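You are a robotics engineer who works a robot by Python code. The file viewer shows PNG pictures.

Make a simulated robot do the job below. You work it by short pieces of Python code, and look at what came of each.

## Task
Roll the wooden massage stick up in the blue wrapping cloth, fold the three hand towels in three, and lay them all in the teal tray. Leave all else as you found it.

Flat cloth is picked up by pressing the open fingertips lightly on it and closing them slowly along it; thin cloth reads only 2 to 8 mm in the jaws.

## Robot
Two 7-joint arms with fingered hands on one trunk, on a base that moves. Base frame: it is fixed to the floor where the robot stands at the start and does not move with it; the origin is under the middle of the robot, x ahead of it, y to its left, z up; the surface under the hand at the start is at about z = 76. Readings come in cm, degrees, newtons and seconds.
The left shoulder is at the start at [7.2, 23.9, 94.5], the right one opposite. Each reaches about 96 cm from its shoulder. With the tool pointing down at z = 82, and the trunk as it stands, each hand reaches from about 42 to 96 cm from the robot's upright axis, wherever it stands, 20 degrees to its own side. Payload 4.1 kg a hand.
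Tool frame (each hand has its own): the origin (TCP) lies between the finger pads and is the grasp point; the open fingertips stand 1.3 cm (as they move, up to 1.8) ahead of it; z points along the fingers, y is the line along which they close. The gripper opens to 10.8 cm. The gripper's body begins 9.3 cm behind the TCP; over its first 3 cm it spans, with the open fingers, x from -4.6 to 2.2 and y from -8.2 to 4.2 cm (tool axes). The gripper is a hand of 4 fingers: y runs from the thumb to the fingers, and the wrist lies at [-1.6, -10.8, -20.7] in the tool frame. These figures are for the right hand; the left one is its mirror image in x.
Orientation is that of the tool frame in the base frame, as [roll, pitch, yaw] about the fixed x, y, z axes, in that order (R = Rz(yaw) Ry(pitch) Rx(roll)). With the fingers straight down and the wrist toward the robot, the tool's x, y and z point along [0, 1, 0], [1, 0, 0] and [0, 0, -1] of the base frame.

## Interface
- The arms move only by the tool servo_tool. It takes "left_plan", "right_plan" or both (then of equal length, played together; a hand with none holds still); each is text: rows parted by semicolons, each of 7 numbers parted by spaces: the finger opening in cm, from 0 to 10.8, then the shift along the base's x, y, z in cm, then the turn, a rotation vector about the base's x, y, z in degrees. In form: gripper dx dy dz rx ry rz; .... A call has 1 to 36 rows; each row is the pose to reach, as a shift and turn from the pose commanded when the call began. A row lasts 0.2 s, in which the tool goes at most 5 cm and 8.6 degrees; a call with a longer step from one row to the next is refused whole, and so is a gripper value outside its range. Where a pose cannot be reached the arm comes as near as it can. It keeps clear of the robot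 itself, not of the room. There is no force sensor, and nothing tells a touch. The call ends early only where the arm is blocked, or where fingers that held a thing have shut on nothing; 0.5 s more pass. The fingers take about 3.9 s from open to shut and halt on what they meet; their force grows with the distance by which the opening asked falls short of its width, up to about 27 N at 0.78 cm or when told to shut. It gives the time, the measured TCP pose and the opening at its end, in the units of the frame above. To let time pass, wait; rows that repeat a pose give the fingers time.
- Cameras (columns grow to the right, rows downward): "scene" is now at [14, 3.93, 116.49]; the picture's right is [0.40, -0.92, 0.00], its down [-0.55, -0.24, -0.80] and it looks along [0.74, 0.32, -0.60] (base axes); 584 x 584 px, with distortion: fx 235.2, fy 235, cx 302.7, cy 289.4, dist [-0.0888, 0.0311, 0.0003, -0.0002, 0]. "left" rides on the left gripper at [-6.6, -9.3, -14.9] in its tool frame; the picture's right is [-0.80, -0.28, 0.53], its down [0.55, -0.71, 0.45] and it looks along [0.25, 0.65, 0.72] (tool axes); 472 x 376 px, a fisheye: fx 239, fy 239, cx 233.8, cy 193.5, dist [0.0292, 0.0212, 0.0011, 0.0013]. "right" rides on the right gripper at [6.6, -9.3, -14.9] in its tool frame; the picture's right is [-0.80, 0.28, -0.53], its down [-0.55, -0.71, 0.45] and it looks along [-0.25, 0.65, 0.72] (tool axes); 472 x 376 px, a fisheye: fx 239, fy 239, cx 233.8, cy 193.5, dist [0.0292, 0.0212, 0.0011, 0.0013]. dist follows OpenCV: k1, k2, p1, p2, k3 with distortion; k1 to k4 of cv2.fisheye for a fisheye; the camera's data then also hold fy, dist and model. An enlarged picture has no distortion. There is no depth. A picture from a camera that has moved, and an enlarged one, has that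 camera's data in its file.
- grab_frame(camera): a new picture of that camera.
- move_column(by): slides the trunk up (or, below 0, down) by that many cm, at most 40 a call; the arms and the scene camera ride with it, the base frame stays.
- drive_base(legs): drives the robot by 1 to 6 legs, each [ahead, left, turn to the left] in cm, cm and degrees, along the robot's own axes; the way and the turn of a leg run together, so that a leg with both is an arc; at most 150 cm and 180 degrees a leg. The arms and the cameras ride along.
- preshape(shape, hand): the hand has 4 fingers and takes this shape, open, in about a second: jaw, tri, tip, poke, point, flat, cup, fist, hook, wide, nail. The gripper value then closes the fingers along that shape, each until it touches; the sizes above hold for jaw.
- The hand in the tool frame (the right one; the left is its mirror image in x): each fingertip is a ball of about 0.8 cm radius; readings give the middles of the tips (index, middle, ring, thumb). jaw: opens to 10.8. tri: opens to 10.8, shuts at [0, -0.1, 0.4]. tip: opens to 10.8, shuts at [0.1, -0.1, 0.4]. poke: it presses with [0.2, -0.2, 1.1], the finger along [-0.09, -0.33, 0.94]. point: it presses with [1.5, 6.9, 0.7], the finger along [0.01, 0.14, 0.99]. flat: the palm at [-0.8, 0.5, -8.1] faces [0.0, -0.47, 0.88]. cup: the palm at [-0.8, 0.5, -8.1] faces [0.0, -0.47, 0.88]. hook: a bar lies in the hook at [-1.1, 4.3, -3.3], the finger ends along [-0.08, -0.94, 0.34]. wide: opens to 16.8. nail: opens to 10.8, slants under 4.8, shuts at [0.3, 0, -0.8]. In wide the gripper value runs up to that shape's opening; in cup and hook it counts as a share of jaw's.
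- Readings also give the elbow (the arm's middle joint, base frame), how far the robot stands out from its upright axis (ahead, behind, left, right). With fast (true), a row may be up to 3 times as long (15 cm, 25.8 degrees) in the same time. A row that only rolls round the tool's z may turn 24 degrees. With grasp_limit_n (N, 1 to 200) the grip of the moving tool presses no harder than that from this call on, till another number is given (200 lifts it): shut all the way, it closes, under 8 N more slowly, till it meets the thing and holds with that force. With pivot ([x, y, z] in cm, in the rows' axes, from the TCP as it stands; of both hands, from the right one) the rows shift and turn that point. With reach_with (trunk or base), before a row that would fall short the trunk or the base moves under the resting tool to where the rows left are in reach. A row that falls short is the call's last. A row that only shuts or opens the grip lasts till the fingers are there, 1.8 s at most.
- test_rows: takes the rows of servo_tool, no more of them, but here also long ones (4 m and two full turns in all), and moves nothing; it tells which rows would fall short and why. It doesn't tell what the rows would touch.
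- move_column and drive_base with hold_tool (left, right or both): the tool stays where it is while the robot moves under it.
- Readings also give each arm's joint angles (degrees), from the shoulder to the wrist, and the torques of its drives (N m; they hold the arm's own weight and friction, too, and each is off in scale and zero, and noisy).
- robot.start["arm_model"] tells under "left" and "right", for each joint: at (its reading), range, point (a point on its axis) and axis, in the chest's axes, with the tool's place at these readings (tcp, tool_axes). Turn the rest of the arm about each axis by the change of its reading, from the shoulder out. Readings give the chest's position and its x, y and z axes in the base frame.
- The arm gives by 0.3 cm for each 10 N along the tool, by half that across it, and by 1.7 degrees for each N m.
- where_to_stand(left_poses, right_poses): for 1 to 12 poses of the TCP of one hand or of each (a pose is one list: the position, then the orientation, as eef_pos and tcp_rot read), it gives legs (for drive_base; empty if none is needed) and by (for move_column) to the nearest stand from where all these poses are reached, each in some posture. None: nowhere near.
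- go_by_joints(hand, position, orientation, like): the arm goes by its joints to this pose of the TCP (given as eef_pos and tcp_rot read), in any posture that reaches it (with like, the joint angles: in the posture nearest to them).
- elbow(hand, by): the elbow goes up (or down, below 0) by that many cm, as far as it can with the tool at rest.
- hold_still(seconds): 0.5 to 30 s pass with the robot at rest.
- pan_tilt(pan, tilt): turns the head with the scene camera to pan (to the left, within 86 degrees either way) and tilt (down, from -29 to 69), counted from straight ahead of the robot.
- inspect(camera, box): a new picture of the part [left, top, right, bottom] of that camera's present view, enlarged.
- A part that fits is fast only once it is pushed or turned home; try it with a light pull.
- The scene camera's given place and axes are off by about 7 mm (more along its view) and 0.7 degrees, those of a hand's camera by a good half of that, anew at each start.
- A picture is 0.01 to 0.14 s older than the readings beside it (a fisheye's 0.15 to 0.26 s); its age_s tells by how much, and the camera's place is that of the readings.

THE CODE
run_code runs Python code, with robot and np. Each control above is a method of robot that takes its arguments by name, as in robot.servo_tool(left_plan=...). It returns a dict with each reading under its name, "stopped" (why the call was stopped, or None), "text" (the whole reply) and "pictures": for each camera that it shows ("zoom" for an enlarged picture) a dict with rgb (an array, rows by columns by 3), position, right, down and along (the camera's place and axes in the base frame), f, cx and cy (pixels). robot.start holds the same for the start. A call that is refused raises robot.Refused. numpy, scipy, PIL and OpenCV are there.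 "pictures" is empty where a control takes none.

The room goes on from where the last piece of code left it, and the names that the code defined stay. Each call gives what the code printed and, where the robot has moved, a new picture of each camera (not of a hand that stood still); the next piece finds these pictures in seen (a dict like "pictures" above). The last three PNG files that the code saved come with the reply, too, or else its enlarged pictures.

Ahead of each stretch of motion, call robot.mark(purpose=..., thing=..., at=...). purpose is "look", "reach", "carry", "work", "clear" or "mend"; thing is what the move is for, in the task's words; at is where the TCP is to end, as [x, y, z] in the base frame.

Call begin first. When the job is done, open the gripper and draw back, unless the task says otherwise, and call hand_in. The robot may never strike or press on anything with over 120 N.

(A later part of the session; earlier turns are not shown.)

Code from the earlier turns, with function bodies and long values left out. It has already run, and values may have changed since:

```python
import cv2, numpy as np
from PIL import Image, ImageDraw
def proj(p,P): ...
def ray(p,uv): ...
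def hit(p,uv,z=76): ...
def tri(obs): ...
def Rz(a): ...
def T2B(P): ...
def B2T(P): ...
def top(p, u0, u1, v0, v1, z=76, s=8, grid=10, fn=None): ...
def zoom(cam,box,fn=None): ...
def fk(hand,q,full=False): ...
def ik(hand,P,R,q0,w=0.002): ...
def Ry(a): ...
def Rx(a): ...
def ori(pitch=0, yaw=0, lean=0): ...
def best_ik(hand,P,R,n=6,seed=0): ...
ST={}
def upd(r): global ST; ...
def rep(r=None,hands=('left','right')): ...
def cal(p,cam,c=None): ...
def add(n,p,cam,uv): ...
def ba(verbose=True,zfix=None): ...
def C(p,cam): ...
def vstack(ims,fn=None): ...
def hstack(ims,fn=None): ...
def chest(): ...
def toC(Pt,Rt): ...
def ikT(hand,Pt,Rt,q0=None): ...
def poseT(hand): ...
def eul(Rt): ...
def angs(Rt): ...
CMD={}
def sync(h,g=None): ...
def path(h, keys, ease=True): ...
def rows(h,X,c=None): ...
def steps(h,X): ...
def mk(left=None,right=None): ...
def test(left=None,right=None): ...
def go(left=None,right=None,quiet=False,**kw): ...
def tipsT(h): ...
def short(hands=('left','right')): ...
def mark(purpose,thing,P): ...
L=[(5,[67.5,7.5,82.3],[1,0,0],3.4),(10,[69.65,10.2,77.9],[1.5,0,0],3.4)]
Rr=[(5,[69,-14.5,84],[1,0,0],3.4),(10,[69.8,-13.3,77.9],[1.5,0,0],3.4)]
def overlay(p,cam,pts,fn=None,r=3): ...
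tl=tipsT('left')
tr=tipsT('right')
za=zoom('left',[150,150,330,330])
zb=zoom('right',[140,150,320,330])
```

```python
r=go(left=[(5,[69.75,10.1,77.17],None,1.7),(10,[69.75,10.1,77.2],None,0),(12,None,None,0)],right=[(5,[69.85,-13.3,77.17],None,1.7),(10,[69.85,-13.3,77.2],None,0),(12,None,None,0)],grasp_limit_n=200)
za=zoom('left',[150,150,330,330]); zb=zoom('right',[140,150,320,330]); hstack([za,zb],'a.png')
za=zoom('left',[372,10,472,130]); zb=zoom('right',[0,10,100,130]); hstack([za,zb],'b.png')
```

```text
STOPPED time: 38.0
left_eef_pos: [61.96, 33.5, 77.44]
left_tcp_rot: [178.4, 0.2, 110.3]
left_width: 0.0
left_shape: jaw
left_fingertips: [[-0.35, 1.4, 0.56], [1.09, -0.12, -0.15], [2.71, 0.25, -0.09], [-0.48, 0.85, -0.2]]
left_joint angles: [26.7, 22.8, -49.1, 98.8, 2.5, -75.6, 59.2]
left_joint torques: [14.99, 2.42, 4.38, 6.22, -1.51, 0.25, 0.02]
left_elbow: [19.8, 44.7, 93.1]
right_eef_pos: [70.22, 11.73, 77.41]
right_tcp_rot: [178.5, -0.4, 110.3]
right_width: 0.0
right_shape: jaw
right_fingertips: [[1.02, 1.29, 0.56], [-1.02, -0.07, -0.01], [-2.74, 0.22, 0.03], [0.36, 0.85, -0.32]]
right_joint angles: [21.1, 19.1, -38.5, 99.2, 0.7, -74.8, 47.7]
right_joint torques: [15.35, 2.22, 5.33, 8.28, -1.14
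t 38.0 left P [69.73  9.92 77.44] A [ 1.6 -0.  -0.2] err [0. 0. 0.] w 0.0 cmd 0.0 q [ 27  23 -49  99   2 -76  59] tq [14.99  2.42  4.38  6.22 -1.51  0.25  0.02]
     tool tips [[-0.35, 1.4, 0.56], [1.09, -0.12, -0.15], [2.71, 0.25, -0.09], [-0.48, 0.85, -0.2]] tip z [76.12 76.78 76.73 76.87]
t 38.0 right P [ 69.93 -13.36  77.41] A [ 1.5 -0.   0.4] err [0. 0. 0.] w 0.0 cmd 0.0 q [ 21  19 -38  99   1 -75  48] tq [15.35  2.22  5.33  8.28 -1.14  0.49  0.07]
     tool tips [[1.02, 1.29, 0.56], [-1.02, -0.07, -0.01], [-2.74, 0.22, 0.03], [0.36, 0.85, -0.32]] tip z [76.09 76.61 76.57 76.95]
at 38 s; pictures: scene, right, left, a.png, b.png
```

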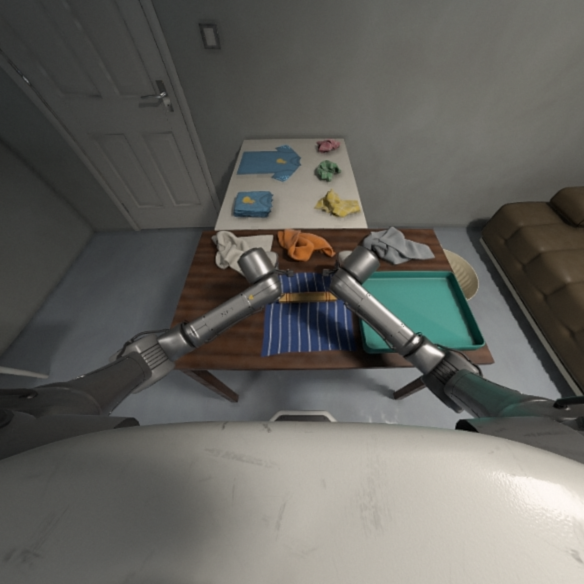

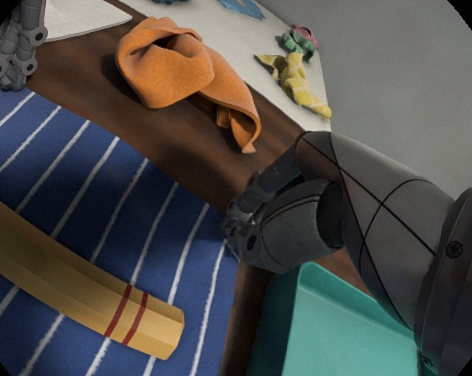

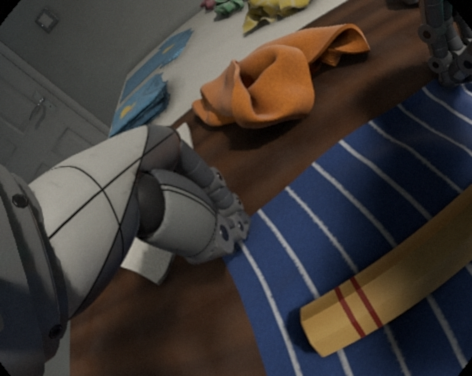

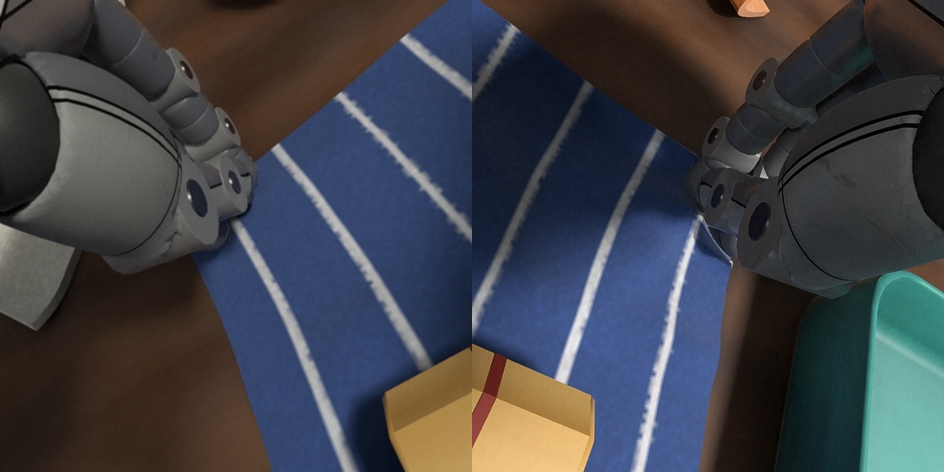

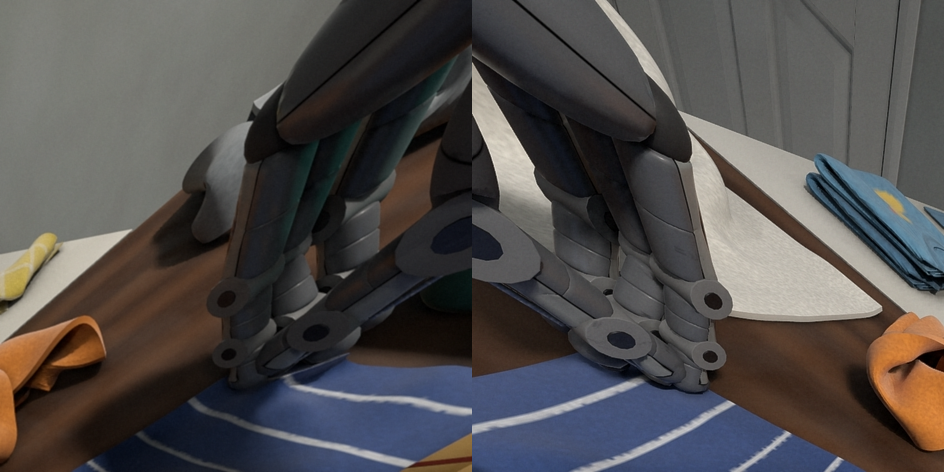

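```python
print(r['stopped']); print(r['text'])
za=zoom('left',[200,190,280,270]); zb=zoom('right',[195,190,275,270]); 
za2=zoom('left',[410,40,472,102]); zb2=zoom('right',[0,45,62,107])
def big(p,s=1.5,gam=0.7):
    im=(255*(p['rgb']/255.)**gam).astype(np.uint8); return Image.fromarray(im).resize((int(im.shape[1]*s),int(im.shape[0]*s)),Image.LANCZOS)
hstack([big(za),big(zb)],'a.png'); hstack([big(za2),big(zb2)],'b.png')
zc_=zoom('scene',[245,245,365,365],'c.png')
```

```text
stopped in row 12 (left hand): the held thing left the tool; the commanded pose is now the measured one
time: 38.0
left_eef_pos: [61.96, 33.5, 77.44]
left_tcp_rot: [178.4, 0.2, 110.3]
left_width: 0.0
left_shape: jaw
left_fingertips: [[-0.35, 1.4, 0.56], [1.09, -0.12, -0.15], [2.71, 0.25, -0.09], [-0.48, 0.85, -0.2]]
left_joint angles: [26.7, 22.8, -49.1, 98.8, 2.5, -75.6, 59.2]
left_joint torques: [14.99, 2.42, 4.38, 6.22, -1.51, 0.25, 0.02]
left_elbow: [19.8, 44.7, 93.1]
right_eef_pos: [70.22, 11.73, 77.41]
right_tcp_rot: [178.5, -0.4, 110.3]
right_width: 0.0
right_shape: jaw
right_fingertips: [[1.02, 1.29, 0.56], [-1.02, -0.07, -0.01], [-2.74, 0.22, 0.03], [0.36, 0.85, -0.32]]
right_joint angles: [21.1, 19.1, -38.5, 99.2, 0.7, -74.8, 47.7]
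right_joint torques: [15.35, 2.22, 5.33, 8.28, -1.14, 0.49, 0.07]
right_elbow: [40.6, -20.8, 90.9]
left joints allow a turn about the tool's z of: [230.0, -50.0]
right joints allow a turn about the tool's z of: [50.0, -230.0]
trunk travel left (down, up): [-75.0, 19.0]
robot x, y, heading: [6.4, 2.44, 20.2]
stands out: [68.0, 29.0, 43.0, 41.0]
chest position: [6.96, 2.56, 124.28]
chest axes: [[0.9381, 0.3462, -0.0033], [-0.3462, 0.9381, 0.0003], [0.0032, 0.0009, 1.0]]
head pan, tilt: [0.0, 55.0]
stopped in row 12 (left hand): the held thing left the tool; the commanded pose is now the measured one
at 38 s; pictures: a.png, b.png, c.png
```

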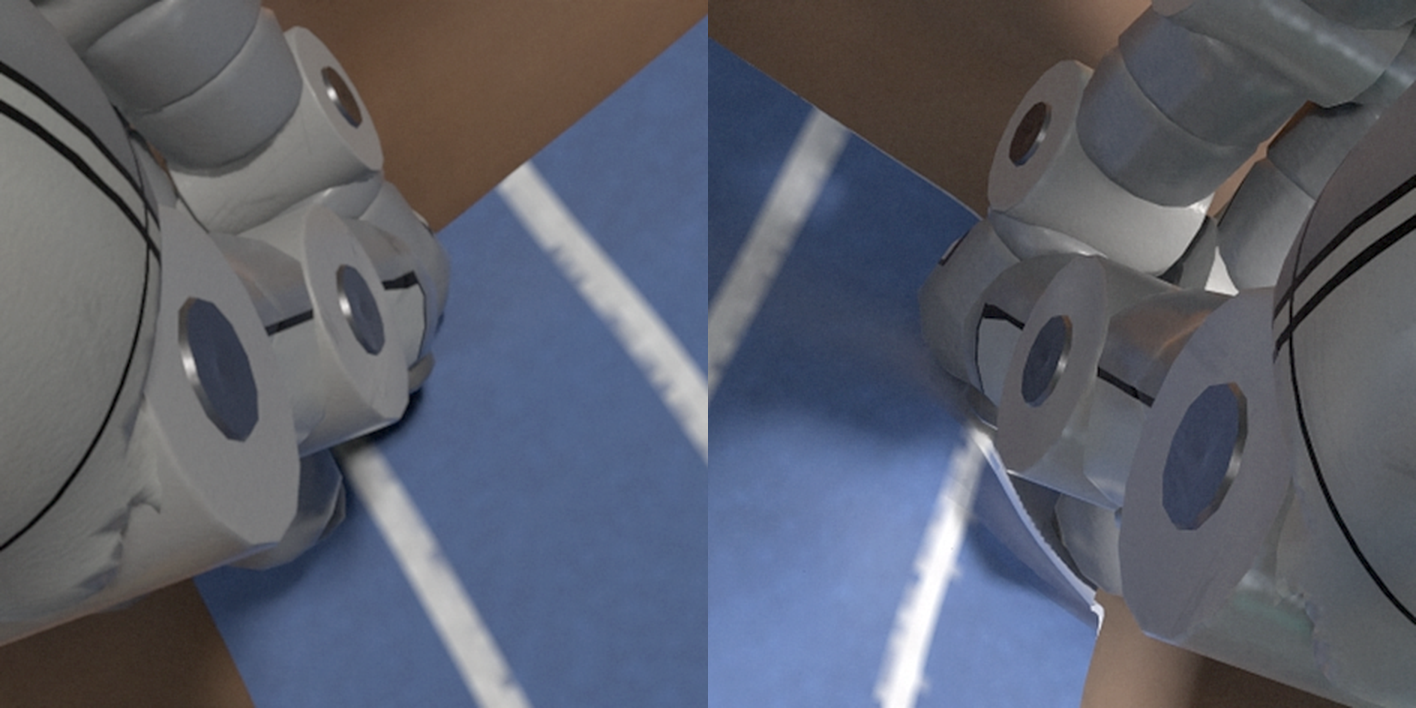

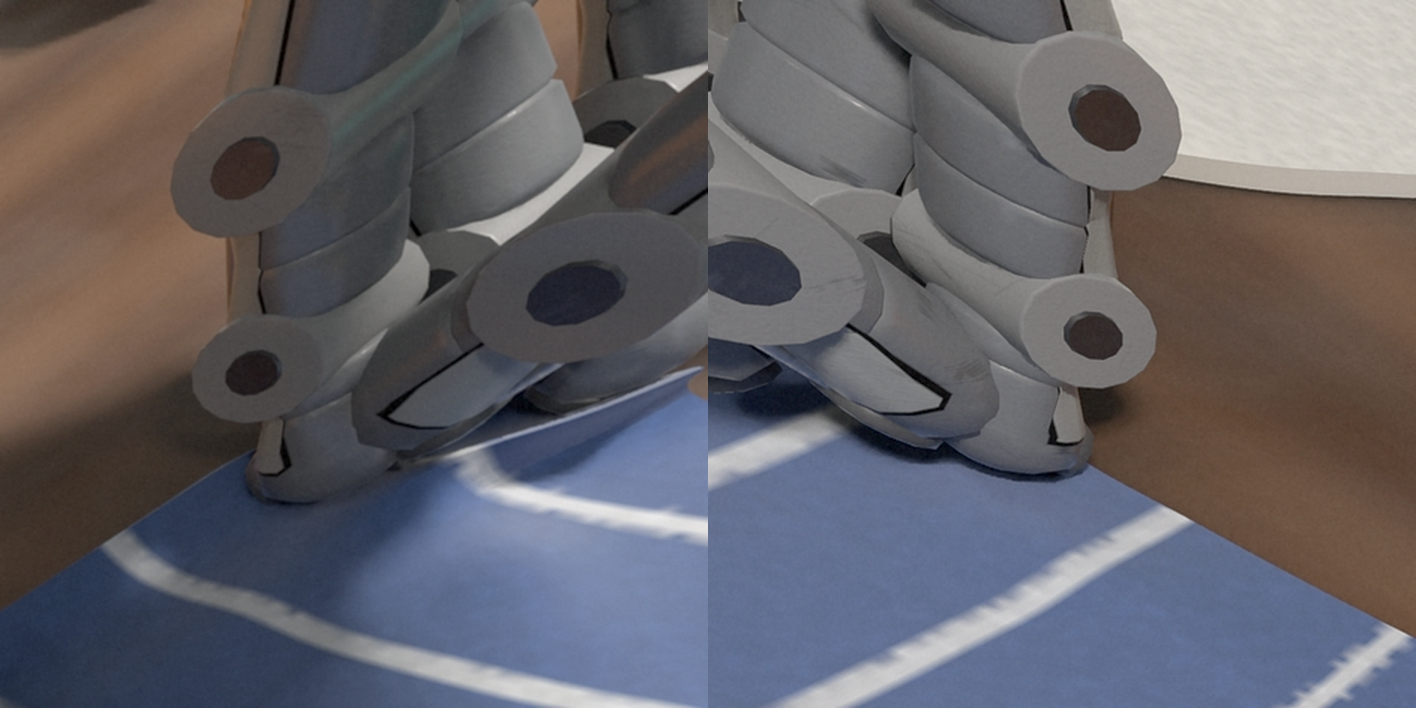

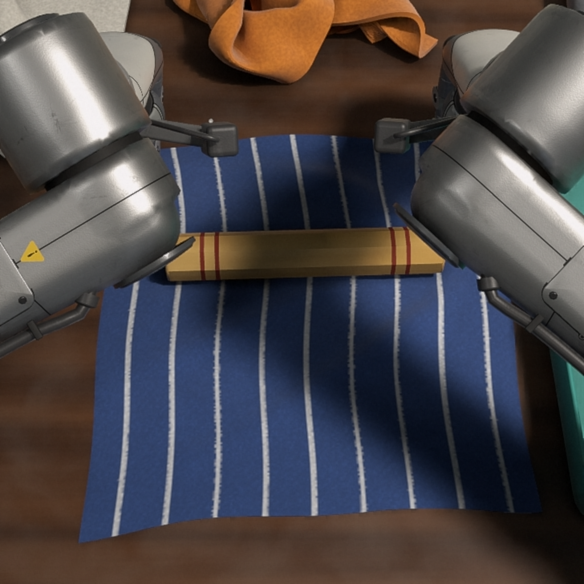

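```python
mark('mend','blue wrapping cloth',[67.8,10.1,77.9])
L=[(2,[69.7,10.0,78.6],None,0.6),(7,[68.8,10.1,78.8],[1,0,0],3.6),(13,[67.8,10.1,78.0],[1,0,0],6.8)]
Rr=[(2,[69.9,-13.3,78.6],None,0.6),(7,[69.0,-13.3,78.8],[1,0,0],3.6),(13,[68.0,-13.3,78.0],[1,0,0],6.8)]
r=go(left=L,right=Rr)
za=zoom('left',[150,150,350,350]); zb=zoom('right',[120,150,320,350])
def foot(h,z=76.15):
    t=tipsT(h); return np.c_[t[:,:2],[z]*4]
hstack([overlay(za,'left',foot('left')),overlay(zb,'right',foot('right'))],'a.png')
hstack([top(C(za,'left'),56,78,0,20,z=76.15,s=25,grid=2),top(C(zb,'right'),56,78,-22,-2,z=76.15,s=25,grid=2)],'b.png')
```

```text
t 41.2 left P [67.82 10.18 77.95] A [ 0.9 -0.  -0.1] err [ 0.02  0.08 -0.05] w 5.12 cmd 6.8 q [ 25  23 -49 103   2 -78  59] tq [16.77  2.16  5.25  7.89 -1.62  0.51  0.02]
     tool tips [[-0.73, 3.55, 0.52], [0.96, 3.64, 0.54], [2.81, 3.57, 0.07], [0.38, -3.63, 0.42]] tip z [76.69 76.67 77.13 76.67]
t 41.2 right P [ 67.97 -13.32  77.96] A [ 1.1 -0.1  0. ] err [-0.03 -0.02 -0.04] w 6.19 cmd 6.8 q [ 19  19 -39 103   0 -78  48] tq [15.21  1.43  5.79  8.61 -1.35  0.55  0.  ]
     tool tips [[1.0, 4.04, 0.48], [-0.82, 4.05, 0.4], [-2.77, 3.96, -0.03], [-0.37, -4.04, 0.31]] tip z [76.76 76.84 77.27 76.77]
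at 41 s; pictures: scene, right, left, a.png, b.png
```

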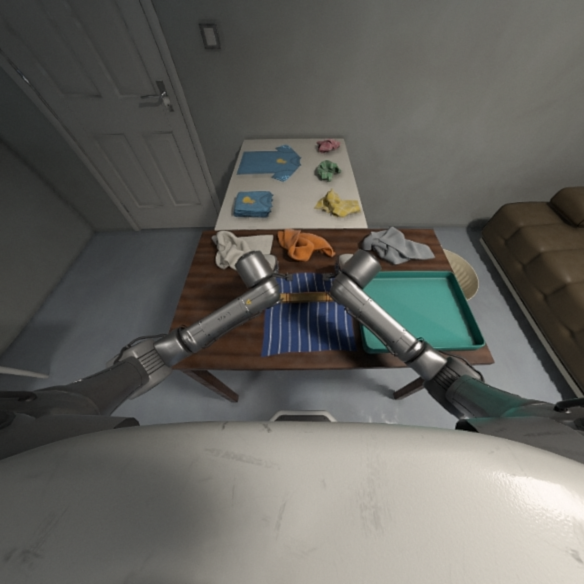

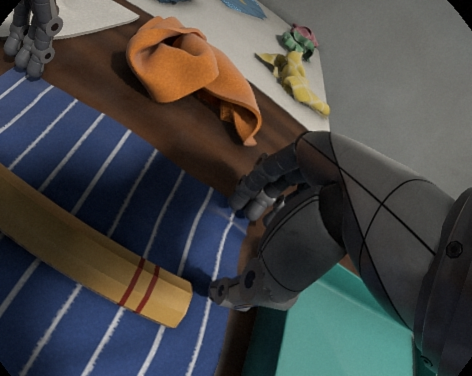

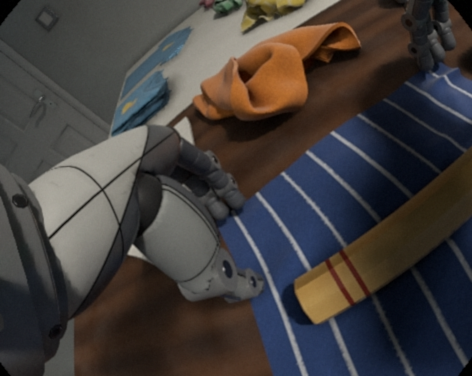

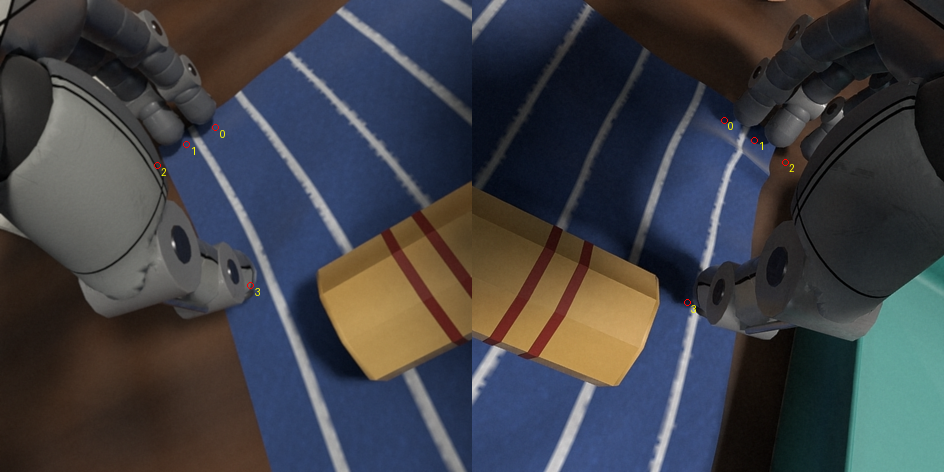

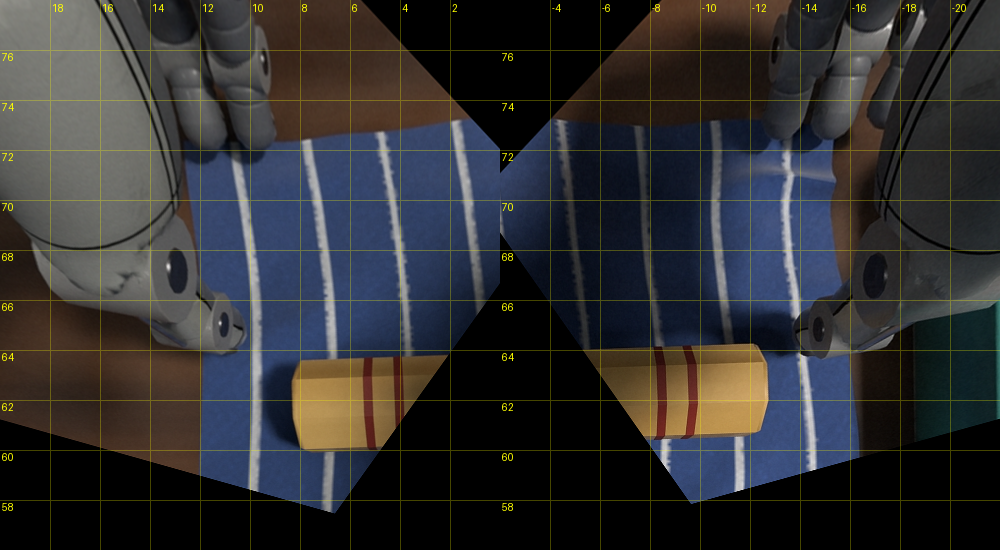

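```python
r=robot.grab_frame(camera='left'); print(r.keys()); print(r['text'][:1500])
```

```text
dict_keys(['stopped', 'text', 'taken', 'pictures'])
taken
at 41 s; pictures: none, as the robot has not moved
```

```python
L=[(2,[67.45,10.1,77.6],[0.9,0,0],6.8),(4,[67.4,10.1,77.15],[0.9,0,0],6.8),(12,[65.9,10.1,77.15],[1.4,0,0],3.8)]
Rr=[(2,[68.25,-13.3,77.6],[0.9,0,0],6.8),(4,[68.3,-13.3,77.15],[0.9,0,0],6.8),(12,[66.8,-13.3,77.15],[1.4,0,0],3.8)]
r=go(left=L,right=Rr,grasp_limit_n=12)
def views(fn='a.png',lb=[150,150,330,330],rb=[140,150,320,330]):
    a=zoom('left',lb); b=zoom('right',rb); hstack([a,b],fn); return a,b
def cross(fn='b.png',w=14):
    # each hand seen by the other hand's camera
    out=[]
    for cam,h in (('right','left'),('left','right')):
        p=robot.grab_frame(camera=cam)['pictures'][cam]; P=np.array(ST[h+'_eef_pos'])
        uv=proj(cal(p,cam),P); s=239*w/np.linalg.norm(P-p['position'])/2
        x0=np.clip(uv[0]-s,0,472-2*s); y0=np.clip(uv[1]-s,0,376-2*s)
        out.append(zoom(cam,[x0,y0,x0+2*s,y0+2*s]))
    hstack(out,fn); return out
za,zb=views(); cross()
```

```text
t 44.9 left P [65.89 10.13 77.22] A [ 1.5 -0.  -0.2] err [-0.01  0.03  0.07] w 2.87 cmd 3.8 q [ 22  24 -50 105  -1 -78  60] tq [13.84  2.37  4.18  7.   -1.04  0.26 -0.05]
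     tool tips [[-0.77, 1.78, 0.3], [0.97, 2.27, 0.29], [2.67, 1.91, 0.01], [-0.07, -1.45, 0.13]] tip z [76.17 76.19 76.45 76.25]
t 44.9 right P [ 66.79 -13.26  77.21] A [ 1.6 -0.   0.1] err [-0.01  0.04  0.06] w 3.07 cmd 3.8 q [ 17  19 -39 104  -2 -77  48] tq [13.04  1.27  4.46  7.63 -0.99  0.34  0.02]
     tool tips [[0.77, 2.17, 0.36], [-1.0, 2.36, 0.43], [-2.72, 1.95, -0.03], [0.03, -1.62, 0.12]] tip z [76.11 76.04 76.49 76.24]
at 45 s; pictures: scene, right, left, a.png, b.png
```

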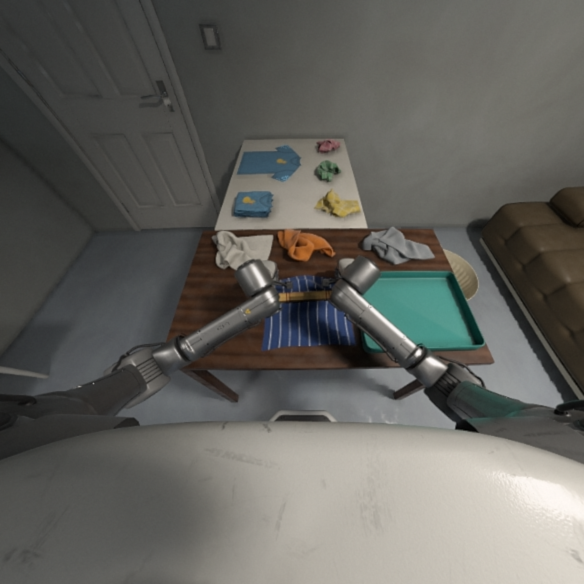

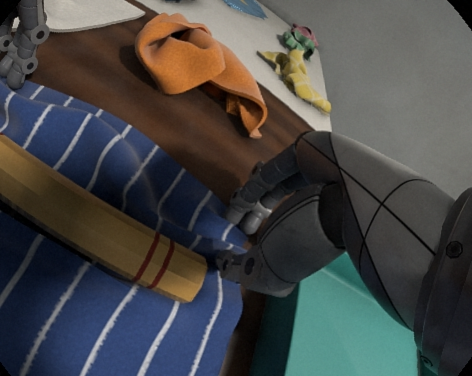

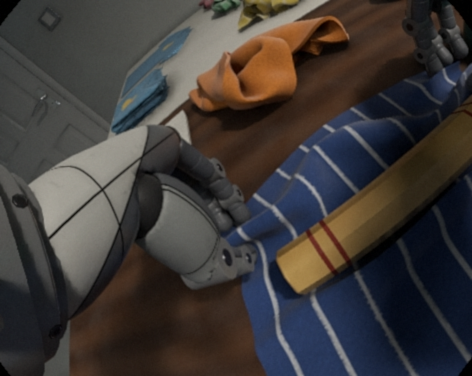

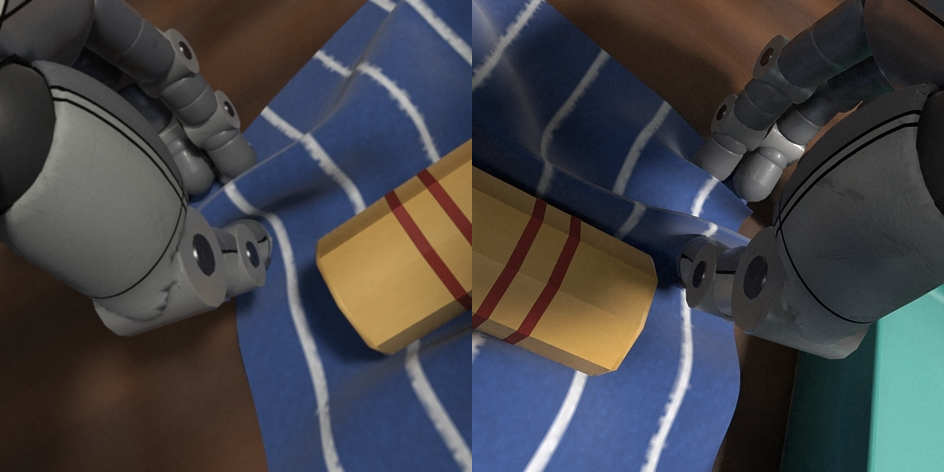

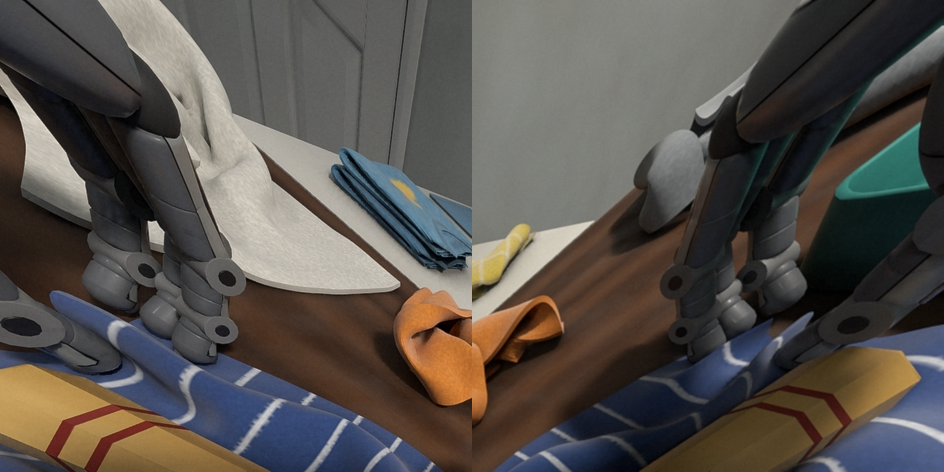

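```python
L=[(8,[65.7,10.1,77.2],[2.5,0,0],0.0),(10,None,None,0)]
Rr=[(8,[66.6,-13.3,77.2],[2.5,0,0],0.0),(10,None,None,0)]
r=go(left=L,right=Rr,grasp_limit_n=12)
za,zb=views(); cross(); zoom('scene',[245,245,365,365],'c.png')
```

```text
t 47.8 left P [65.7  10.18 77.23] A [ 2.3 -0.  -0.2] err [0.   0.08 0.03] w 0.8 cmd 0.0 q [ 22  24 -50 105  -2 -78  60] tq [14.23  2.24  4.37  7.56 -1.27  0.41  0.02]
     tool tips [[-0.78, 1.02, 0.38], [1.0, 1.11, 0.29], [2.63, 0.77, 0.03], [-0.22, -0.25, 0.06]] tip z [76.09 76.18 76.42 76.36]
t 47.8 right P [ 66.56 -13.33  77.22] A [ 2.7 -0.1  0.1] err [-0.04 -0.03  0.02] w 1.16 cmd 0.0 q [ 16  19 -40 104  -4 -76  48] tq [14.01  1.42  5.18  8.86 -1.13  0.58  0.15]
     tool tips [[0.77, 1.12, 0.29], [-1.0, 1.21, 0.29], [-2.64, 0.97, -0.03], [0.21, -0.3, 0.03]] tip z [76.18 76.19 76.49 76.38]
at 48 s; pictures: scene, right, left, a.png, b.png, c.png
```

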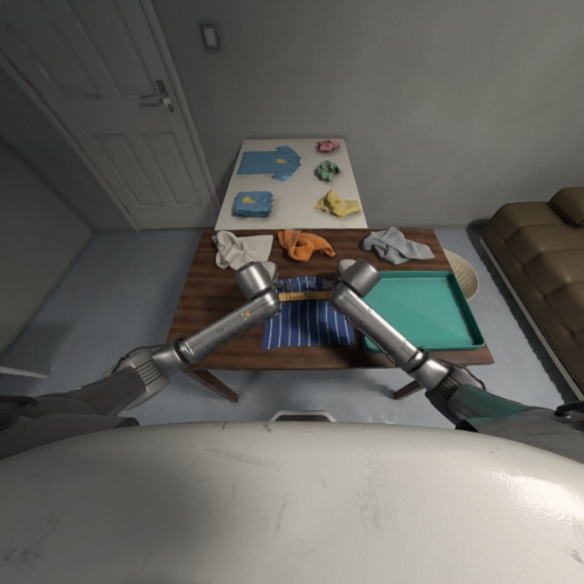

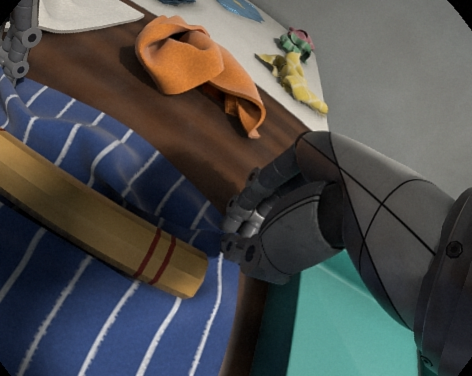

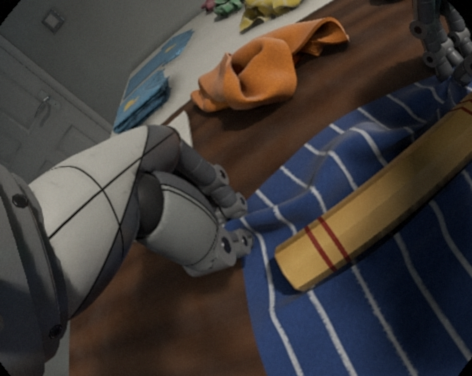

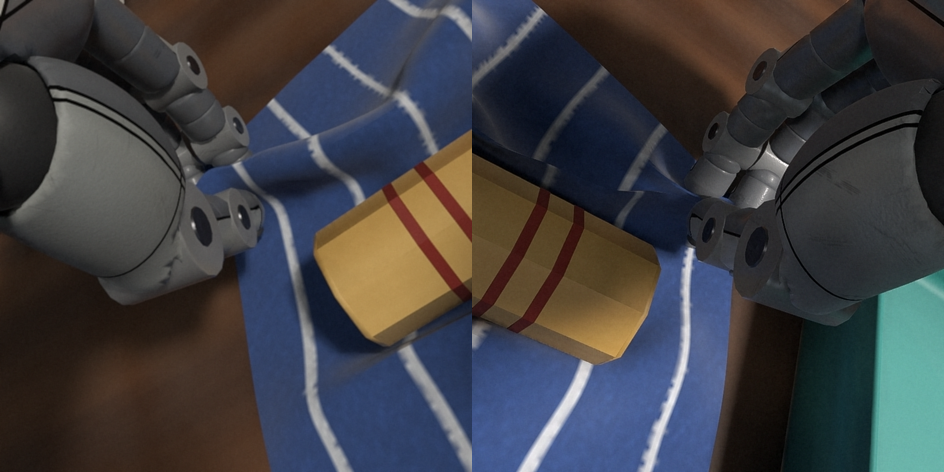

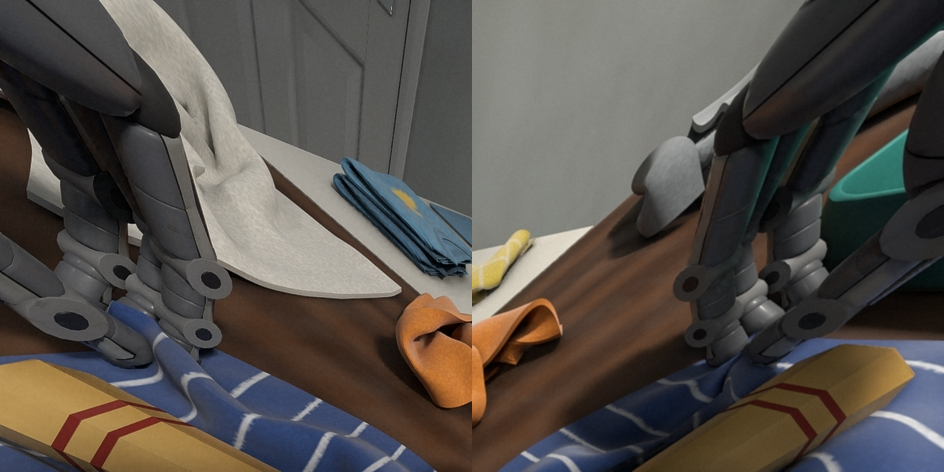

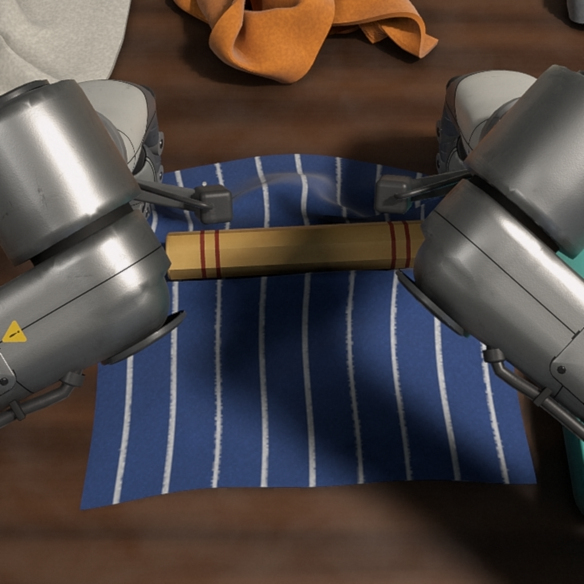

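```python
zs1=zoom('scene',[245,245,365,365])
pl=robot.grab_frame(camera='left')['pictures']['left']; pr=robot.grab_frame(camera='right')['pictures']['right']
hstack([top(C(zs1,'scene'),40,76,-20,16,z=76.15,s=16,grid=2),top(C(zs1,'scene'),40,76,-20,16,z=77.7,s=16,grid=2)],'a.png')
hstack([top(C(pl,'left'),52,76,-20,16,z=77.7,s=16,grid=2),top(C(pr,'right'),52,76,-20,16,z=77.7,s=16,grid=2)],'b.png')
a=zoom('left',[260,60,472,330]); b=zoom('right',[0,80,230,330]); hstack([a,b],'c.png')
```

```text
at 48 s; pictures: a.png, b.png, c.png
```

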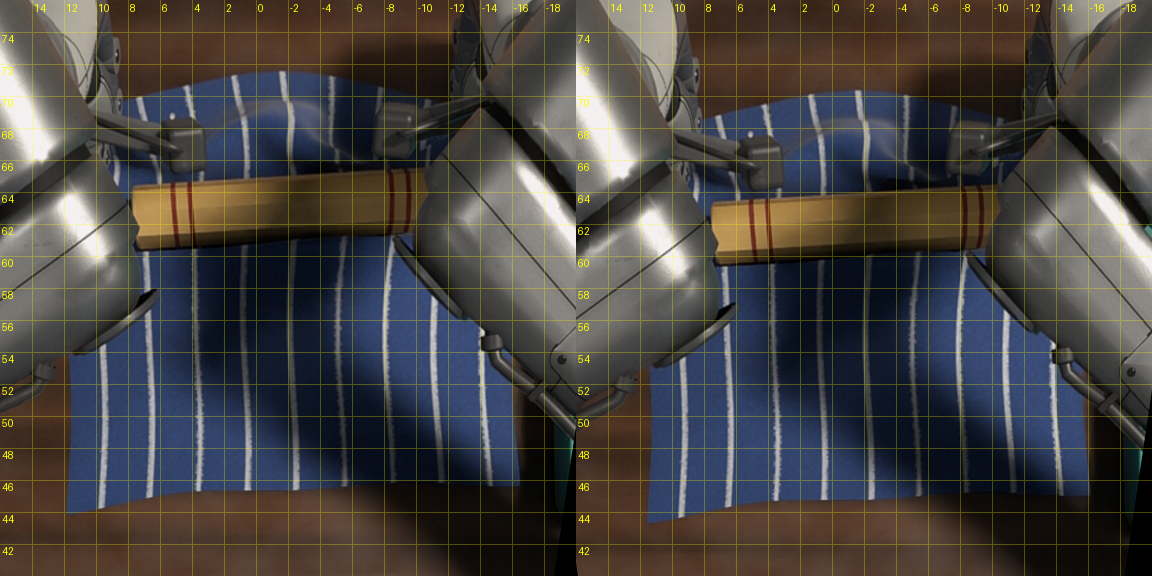

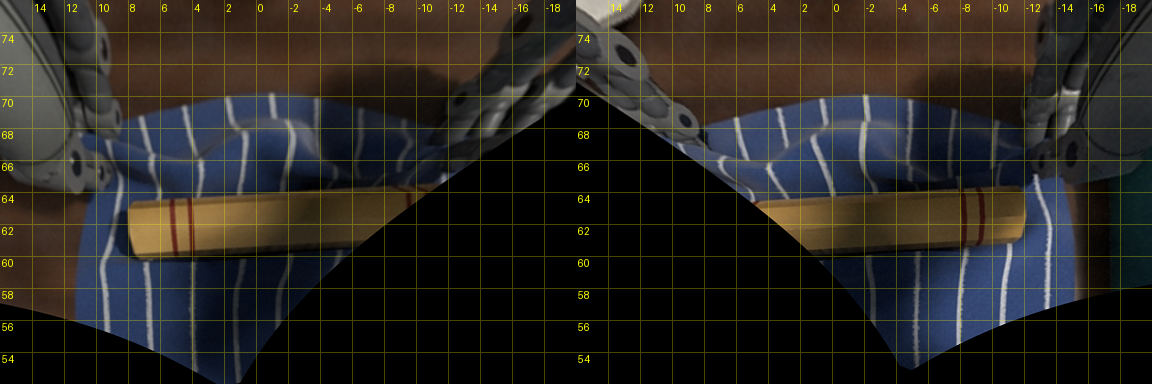

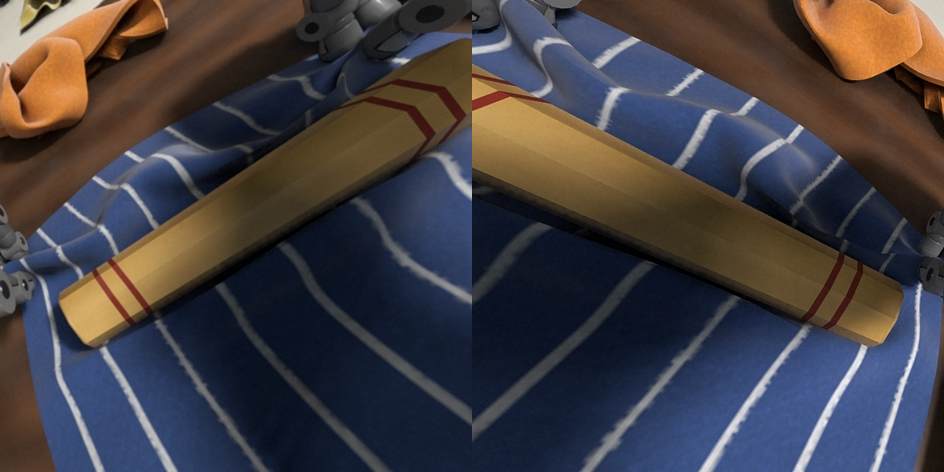

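```python
mark('work','blue wrapping cloth',[61.3,10.4,83.6])
L=[(4,[65.0,10.3,80.2],[6,0,0],0),(10,[61.6,10.5,83.6],[16,0,0],0)]
Rr=[(4,[65.8,-13.5,80.2],[6,0,0],0),(10,[62.0,-13.5,83.6],[16,0,0],0)]
r=go(left=L,right=Rr)
def wide(fn='c.png'):
    a=zoom('left',[200,40,472,376]); b=zoom('right',[0,40,272,376]); hstack([a,b],fn); return a,b
def sc(fn='b.png',box=[235,245,375,385]): return zoom('scene',box,fn)
za,zb=views(); sc(); wide()
```

```text
t 50.5 left P [61.6  10.56 83.52] A [16.   0.1 -0.1] err [ 0.    0.06 -0.08] w 0.47 cmd 0.0 q [ 15  27 -53 119 -19 -79  64] tq [11.71  0.89  4.3   8.59 -1.8   0.45  0.  ]
     tool tips [[-0.9, 0.9, 0.32], [1.03, 0.87, 0.26], [2.8, 0.55, -0.04], [-0.2, -0.37, 0.12]] tip z [82.66 82.71 82.91 82.5 ]
t 50.5 right P [ 61.89 -13.52  83.59] A [16.1 -0.  -0.1] err [-0.11 -0.02 -0.01] w 0.69 cmd 0.0 q [  8  22 -42 119 -19 -74  51] tq [10.53  1.6   4.62  9.01 -1.4   0.69  0.15]
     tool tips [[0.87, 1.03, 0.37], [-0.88, 0.98, 0.31], [-2.72, 0.8, -0.05], [0.21, -0.27, 0.13]] tip z [82.72 82.77 83.06 82.59]
at 50 s; pictures: scene, right, left, a.png, b.png, c.png
```

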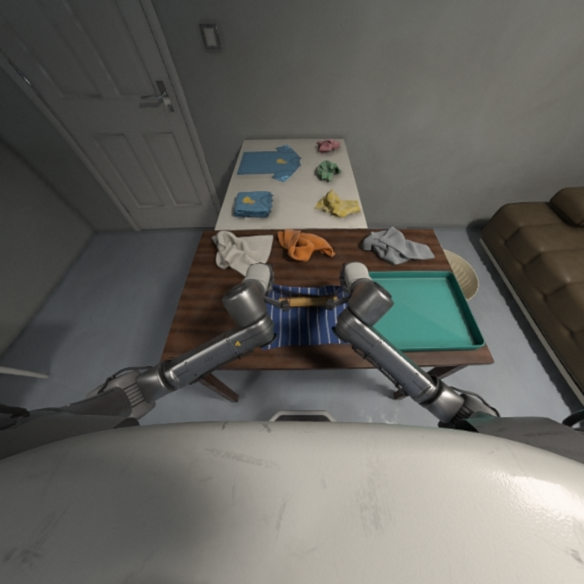

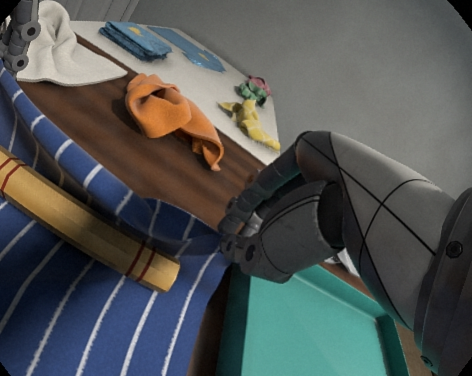

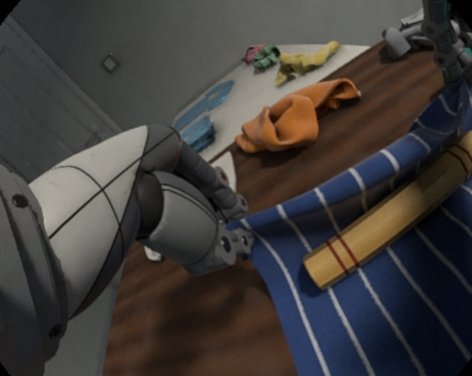

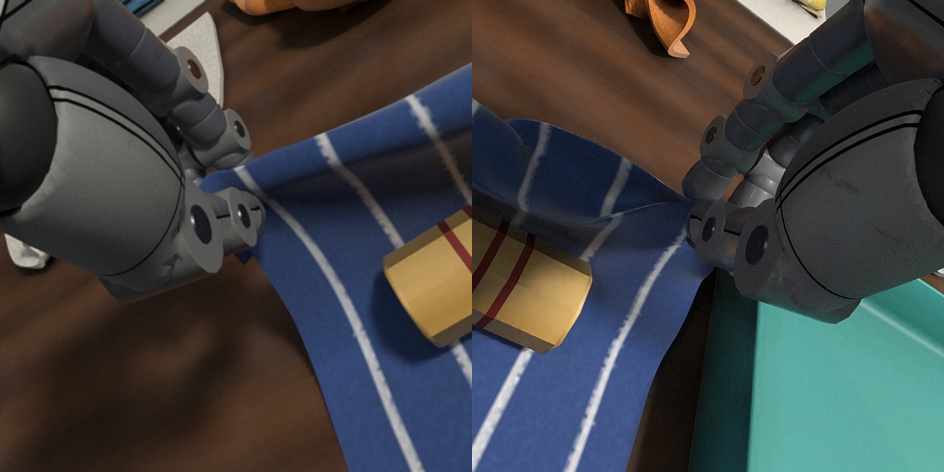

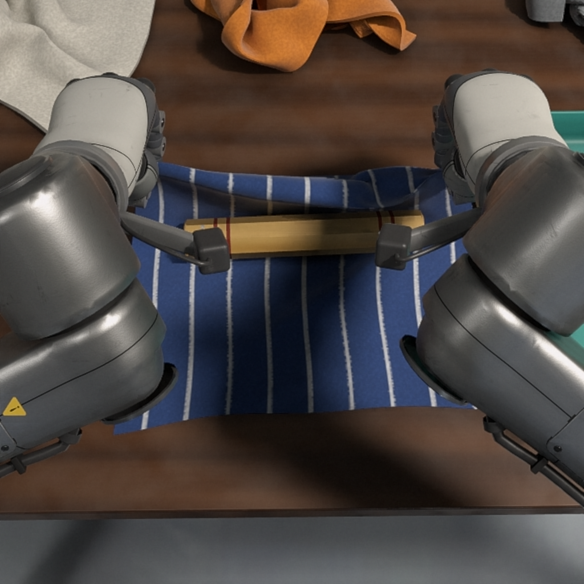

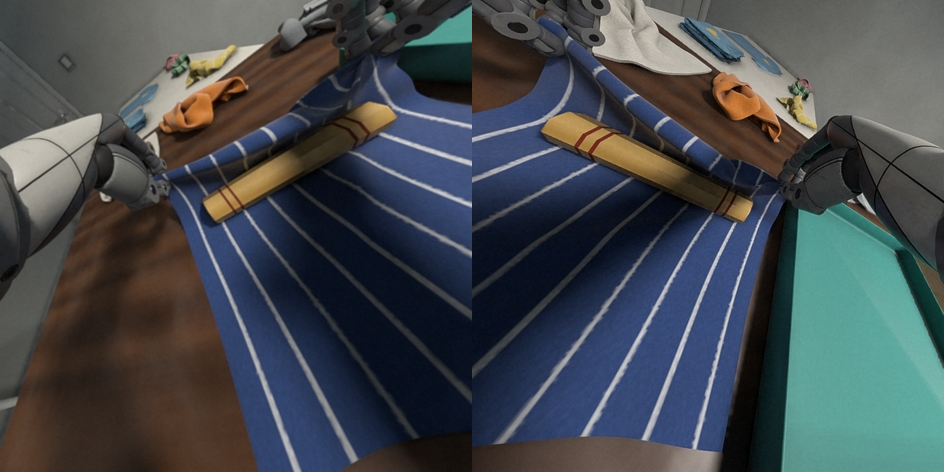

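```python
def frames():
    return [robot.grab_frame(camera=c)['pictures'][c] for c in ('scene','left','right')]
zs1=zoom('scene',[255,255,355,355]); a=zoom('left',[240,120,472,330]); b=zoom('right',[0,110,232,320])
hstack([top(C(zs1,'scene'),42,72,-18,15,z=77.7,s=16,grid=2),top(C(a,'left'),42,72,-18,15,z=77.7,s=16,grid=2),top(C(b,'right'),42,72,-18,15,z=77.7,s=16,grid=2)],'a.png')
hstack([top(C(zs1,'scene'),52,68,-18,15,z=81,s=16,grid=2),top(C(a,'left'),52,68,-18,15,z=81,s=16,grid=2),top(C(b,'right'),52,68,-18,15,z=81,s=16,grid=2)],'b.png')
hstack([a,b],'c.png')
```

```text
at 50 s; pictures: a.png, b.png, c.png
```

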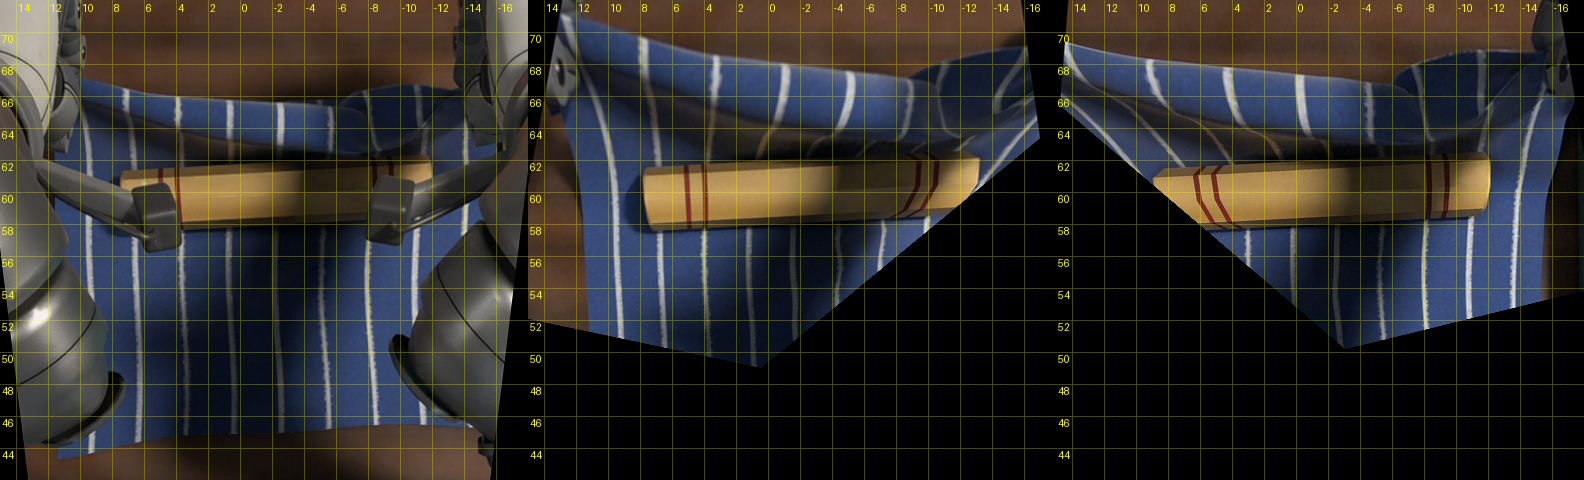

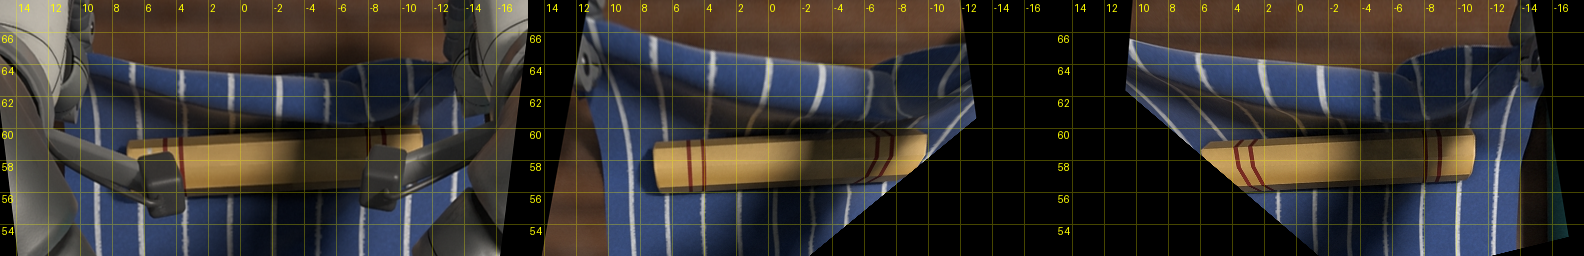

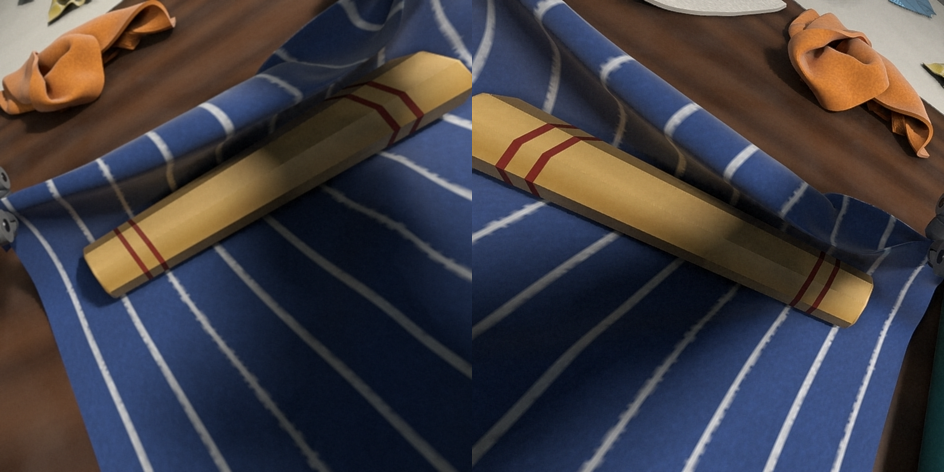

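```python
mark('work','blue wrapping cloth',[55.8,10.3,78.2])
L=[(5,[57.8,10.4,82.2],[21,0,0],0),(11,[55.7,10.3,78.3],[25,0,0],0)]
Rr=[(5,[58.8,-14.0,82.2],[21,0,0],0),(11,[56.9,-14.2,78.3],[25,0,0],0)]
r=go(left=L,right=Rr)
za,zb=views(); sc(); wide()
```

```text
t 53.2 left P [55.71 10.35 78.24] A [24.7  0.1  0. ] err [ 0.01  0.05 -0.06] w 0.47 cmd 0.0 q [  4  28 -60 114 -42 -67  76] tq [ 6.68  1.72  3.24  7.85 -1.68  0.23  0.04]
     tool tips [[-0.9, 0.9, 0.32], [1.03, 0.87, 0.26], [2.8, 0.55, -0.04], [-0.2, -0.37, 0.12]] tip z [77.53 77.57 77.71 77.18]
t 53.2 right P [ 56.81 -14.21  78.32] A [25.2 -0.  -0.1] err [-0.09 -0.01  0.02] w 0.57 cmd 0.0 q [ -5  23 -45 114 -40 -56  63] tq [ 5.38  2.55  3.9   8.31 -1.07  0.26  0.01]
     tool tips [[0.82, 0.99, 0.37], [-1.07, 0.95, 0.31], [-2.66, 0.57, -0.09], [0.21, -0.27, 0.13]] tip z [77.61 77.65 77.85 77.29]
at 53 s; pictures: scene, right, left, a.png, b.png, c.png
```

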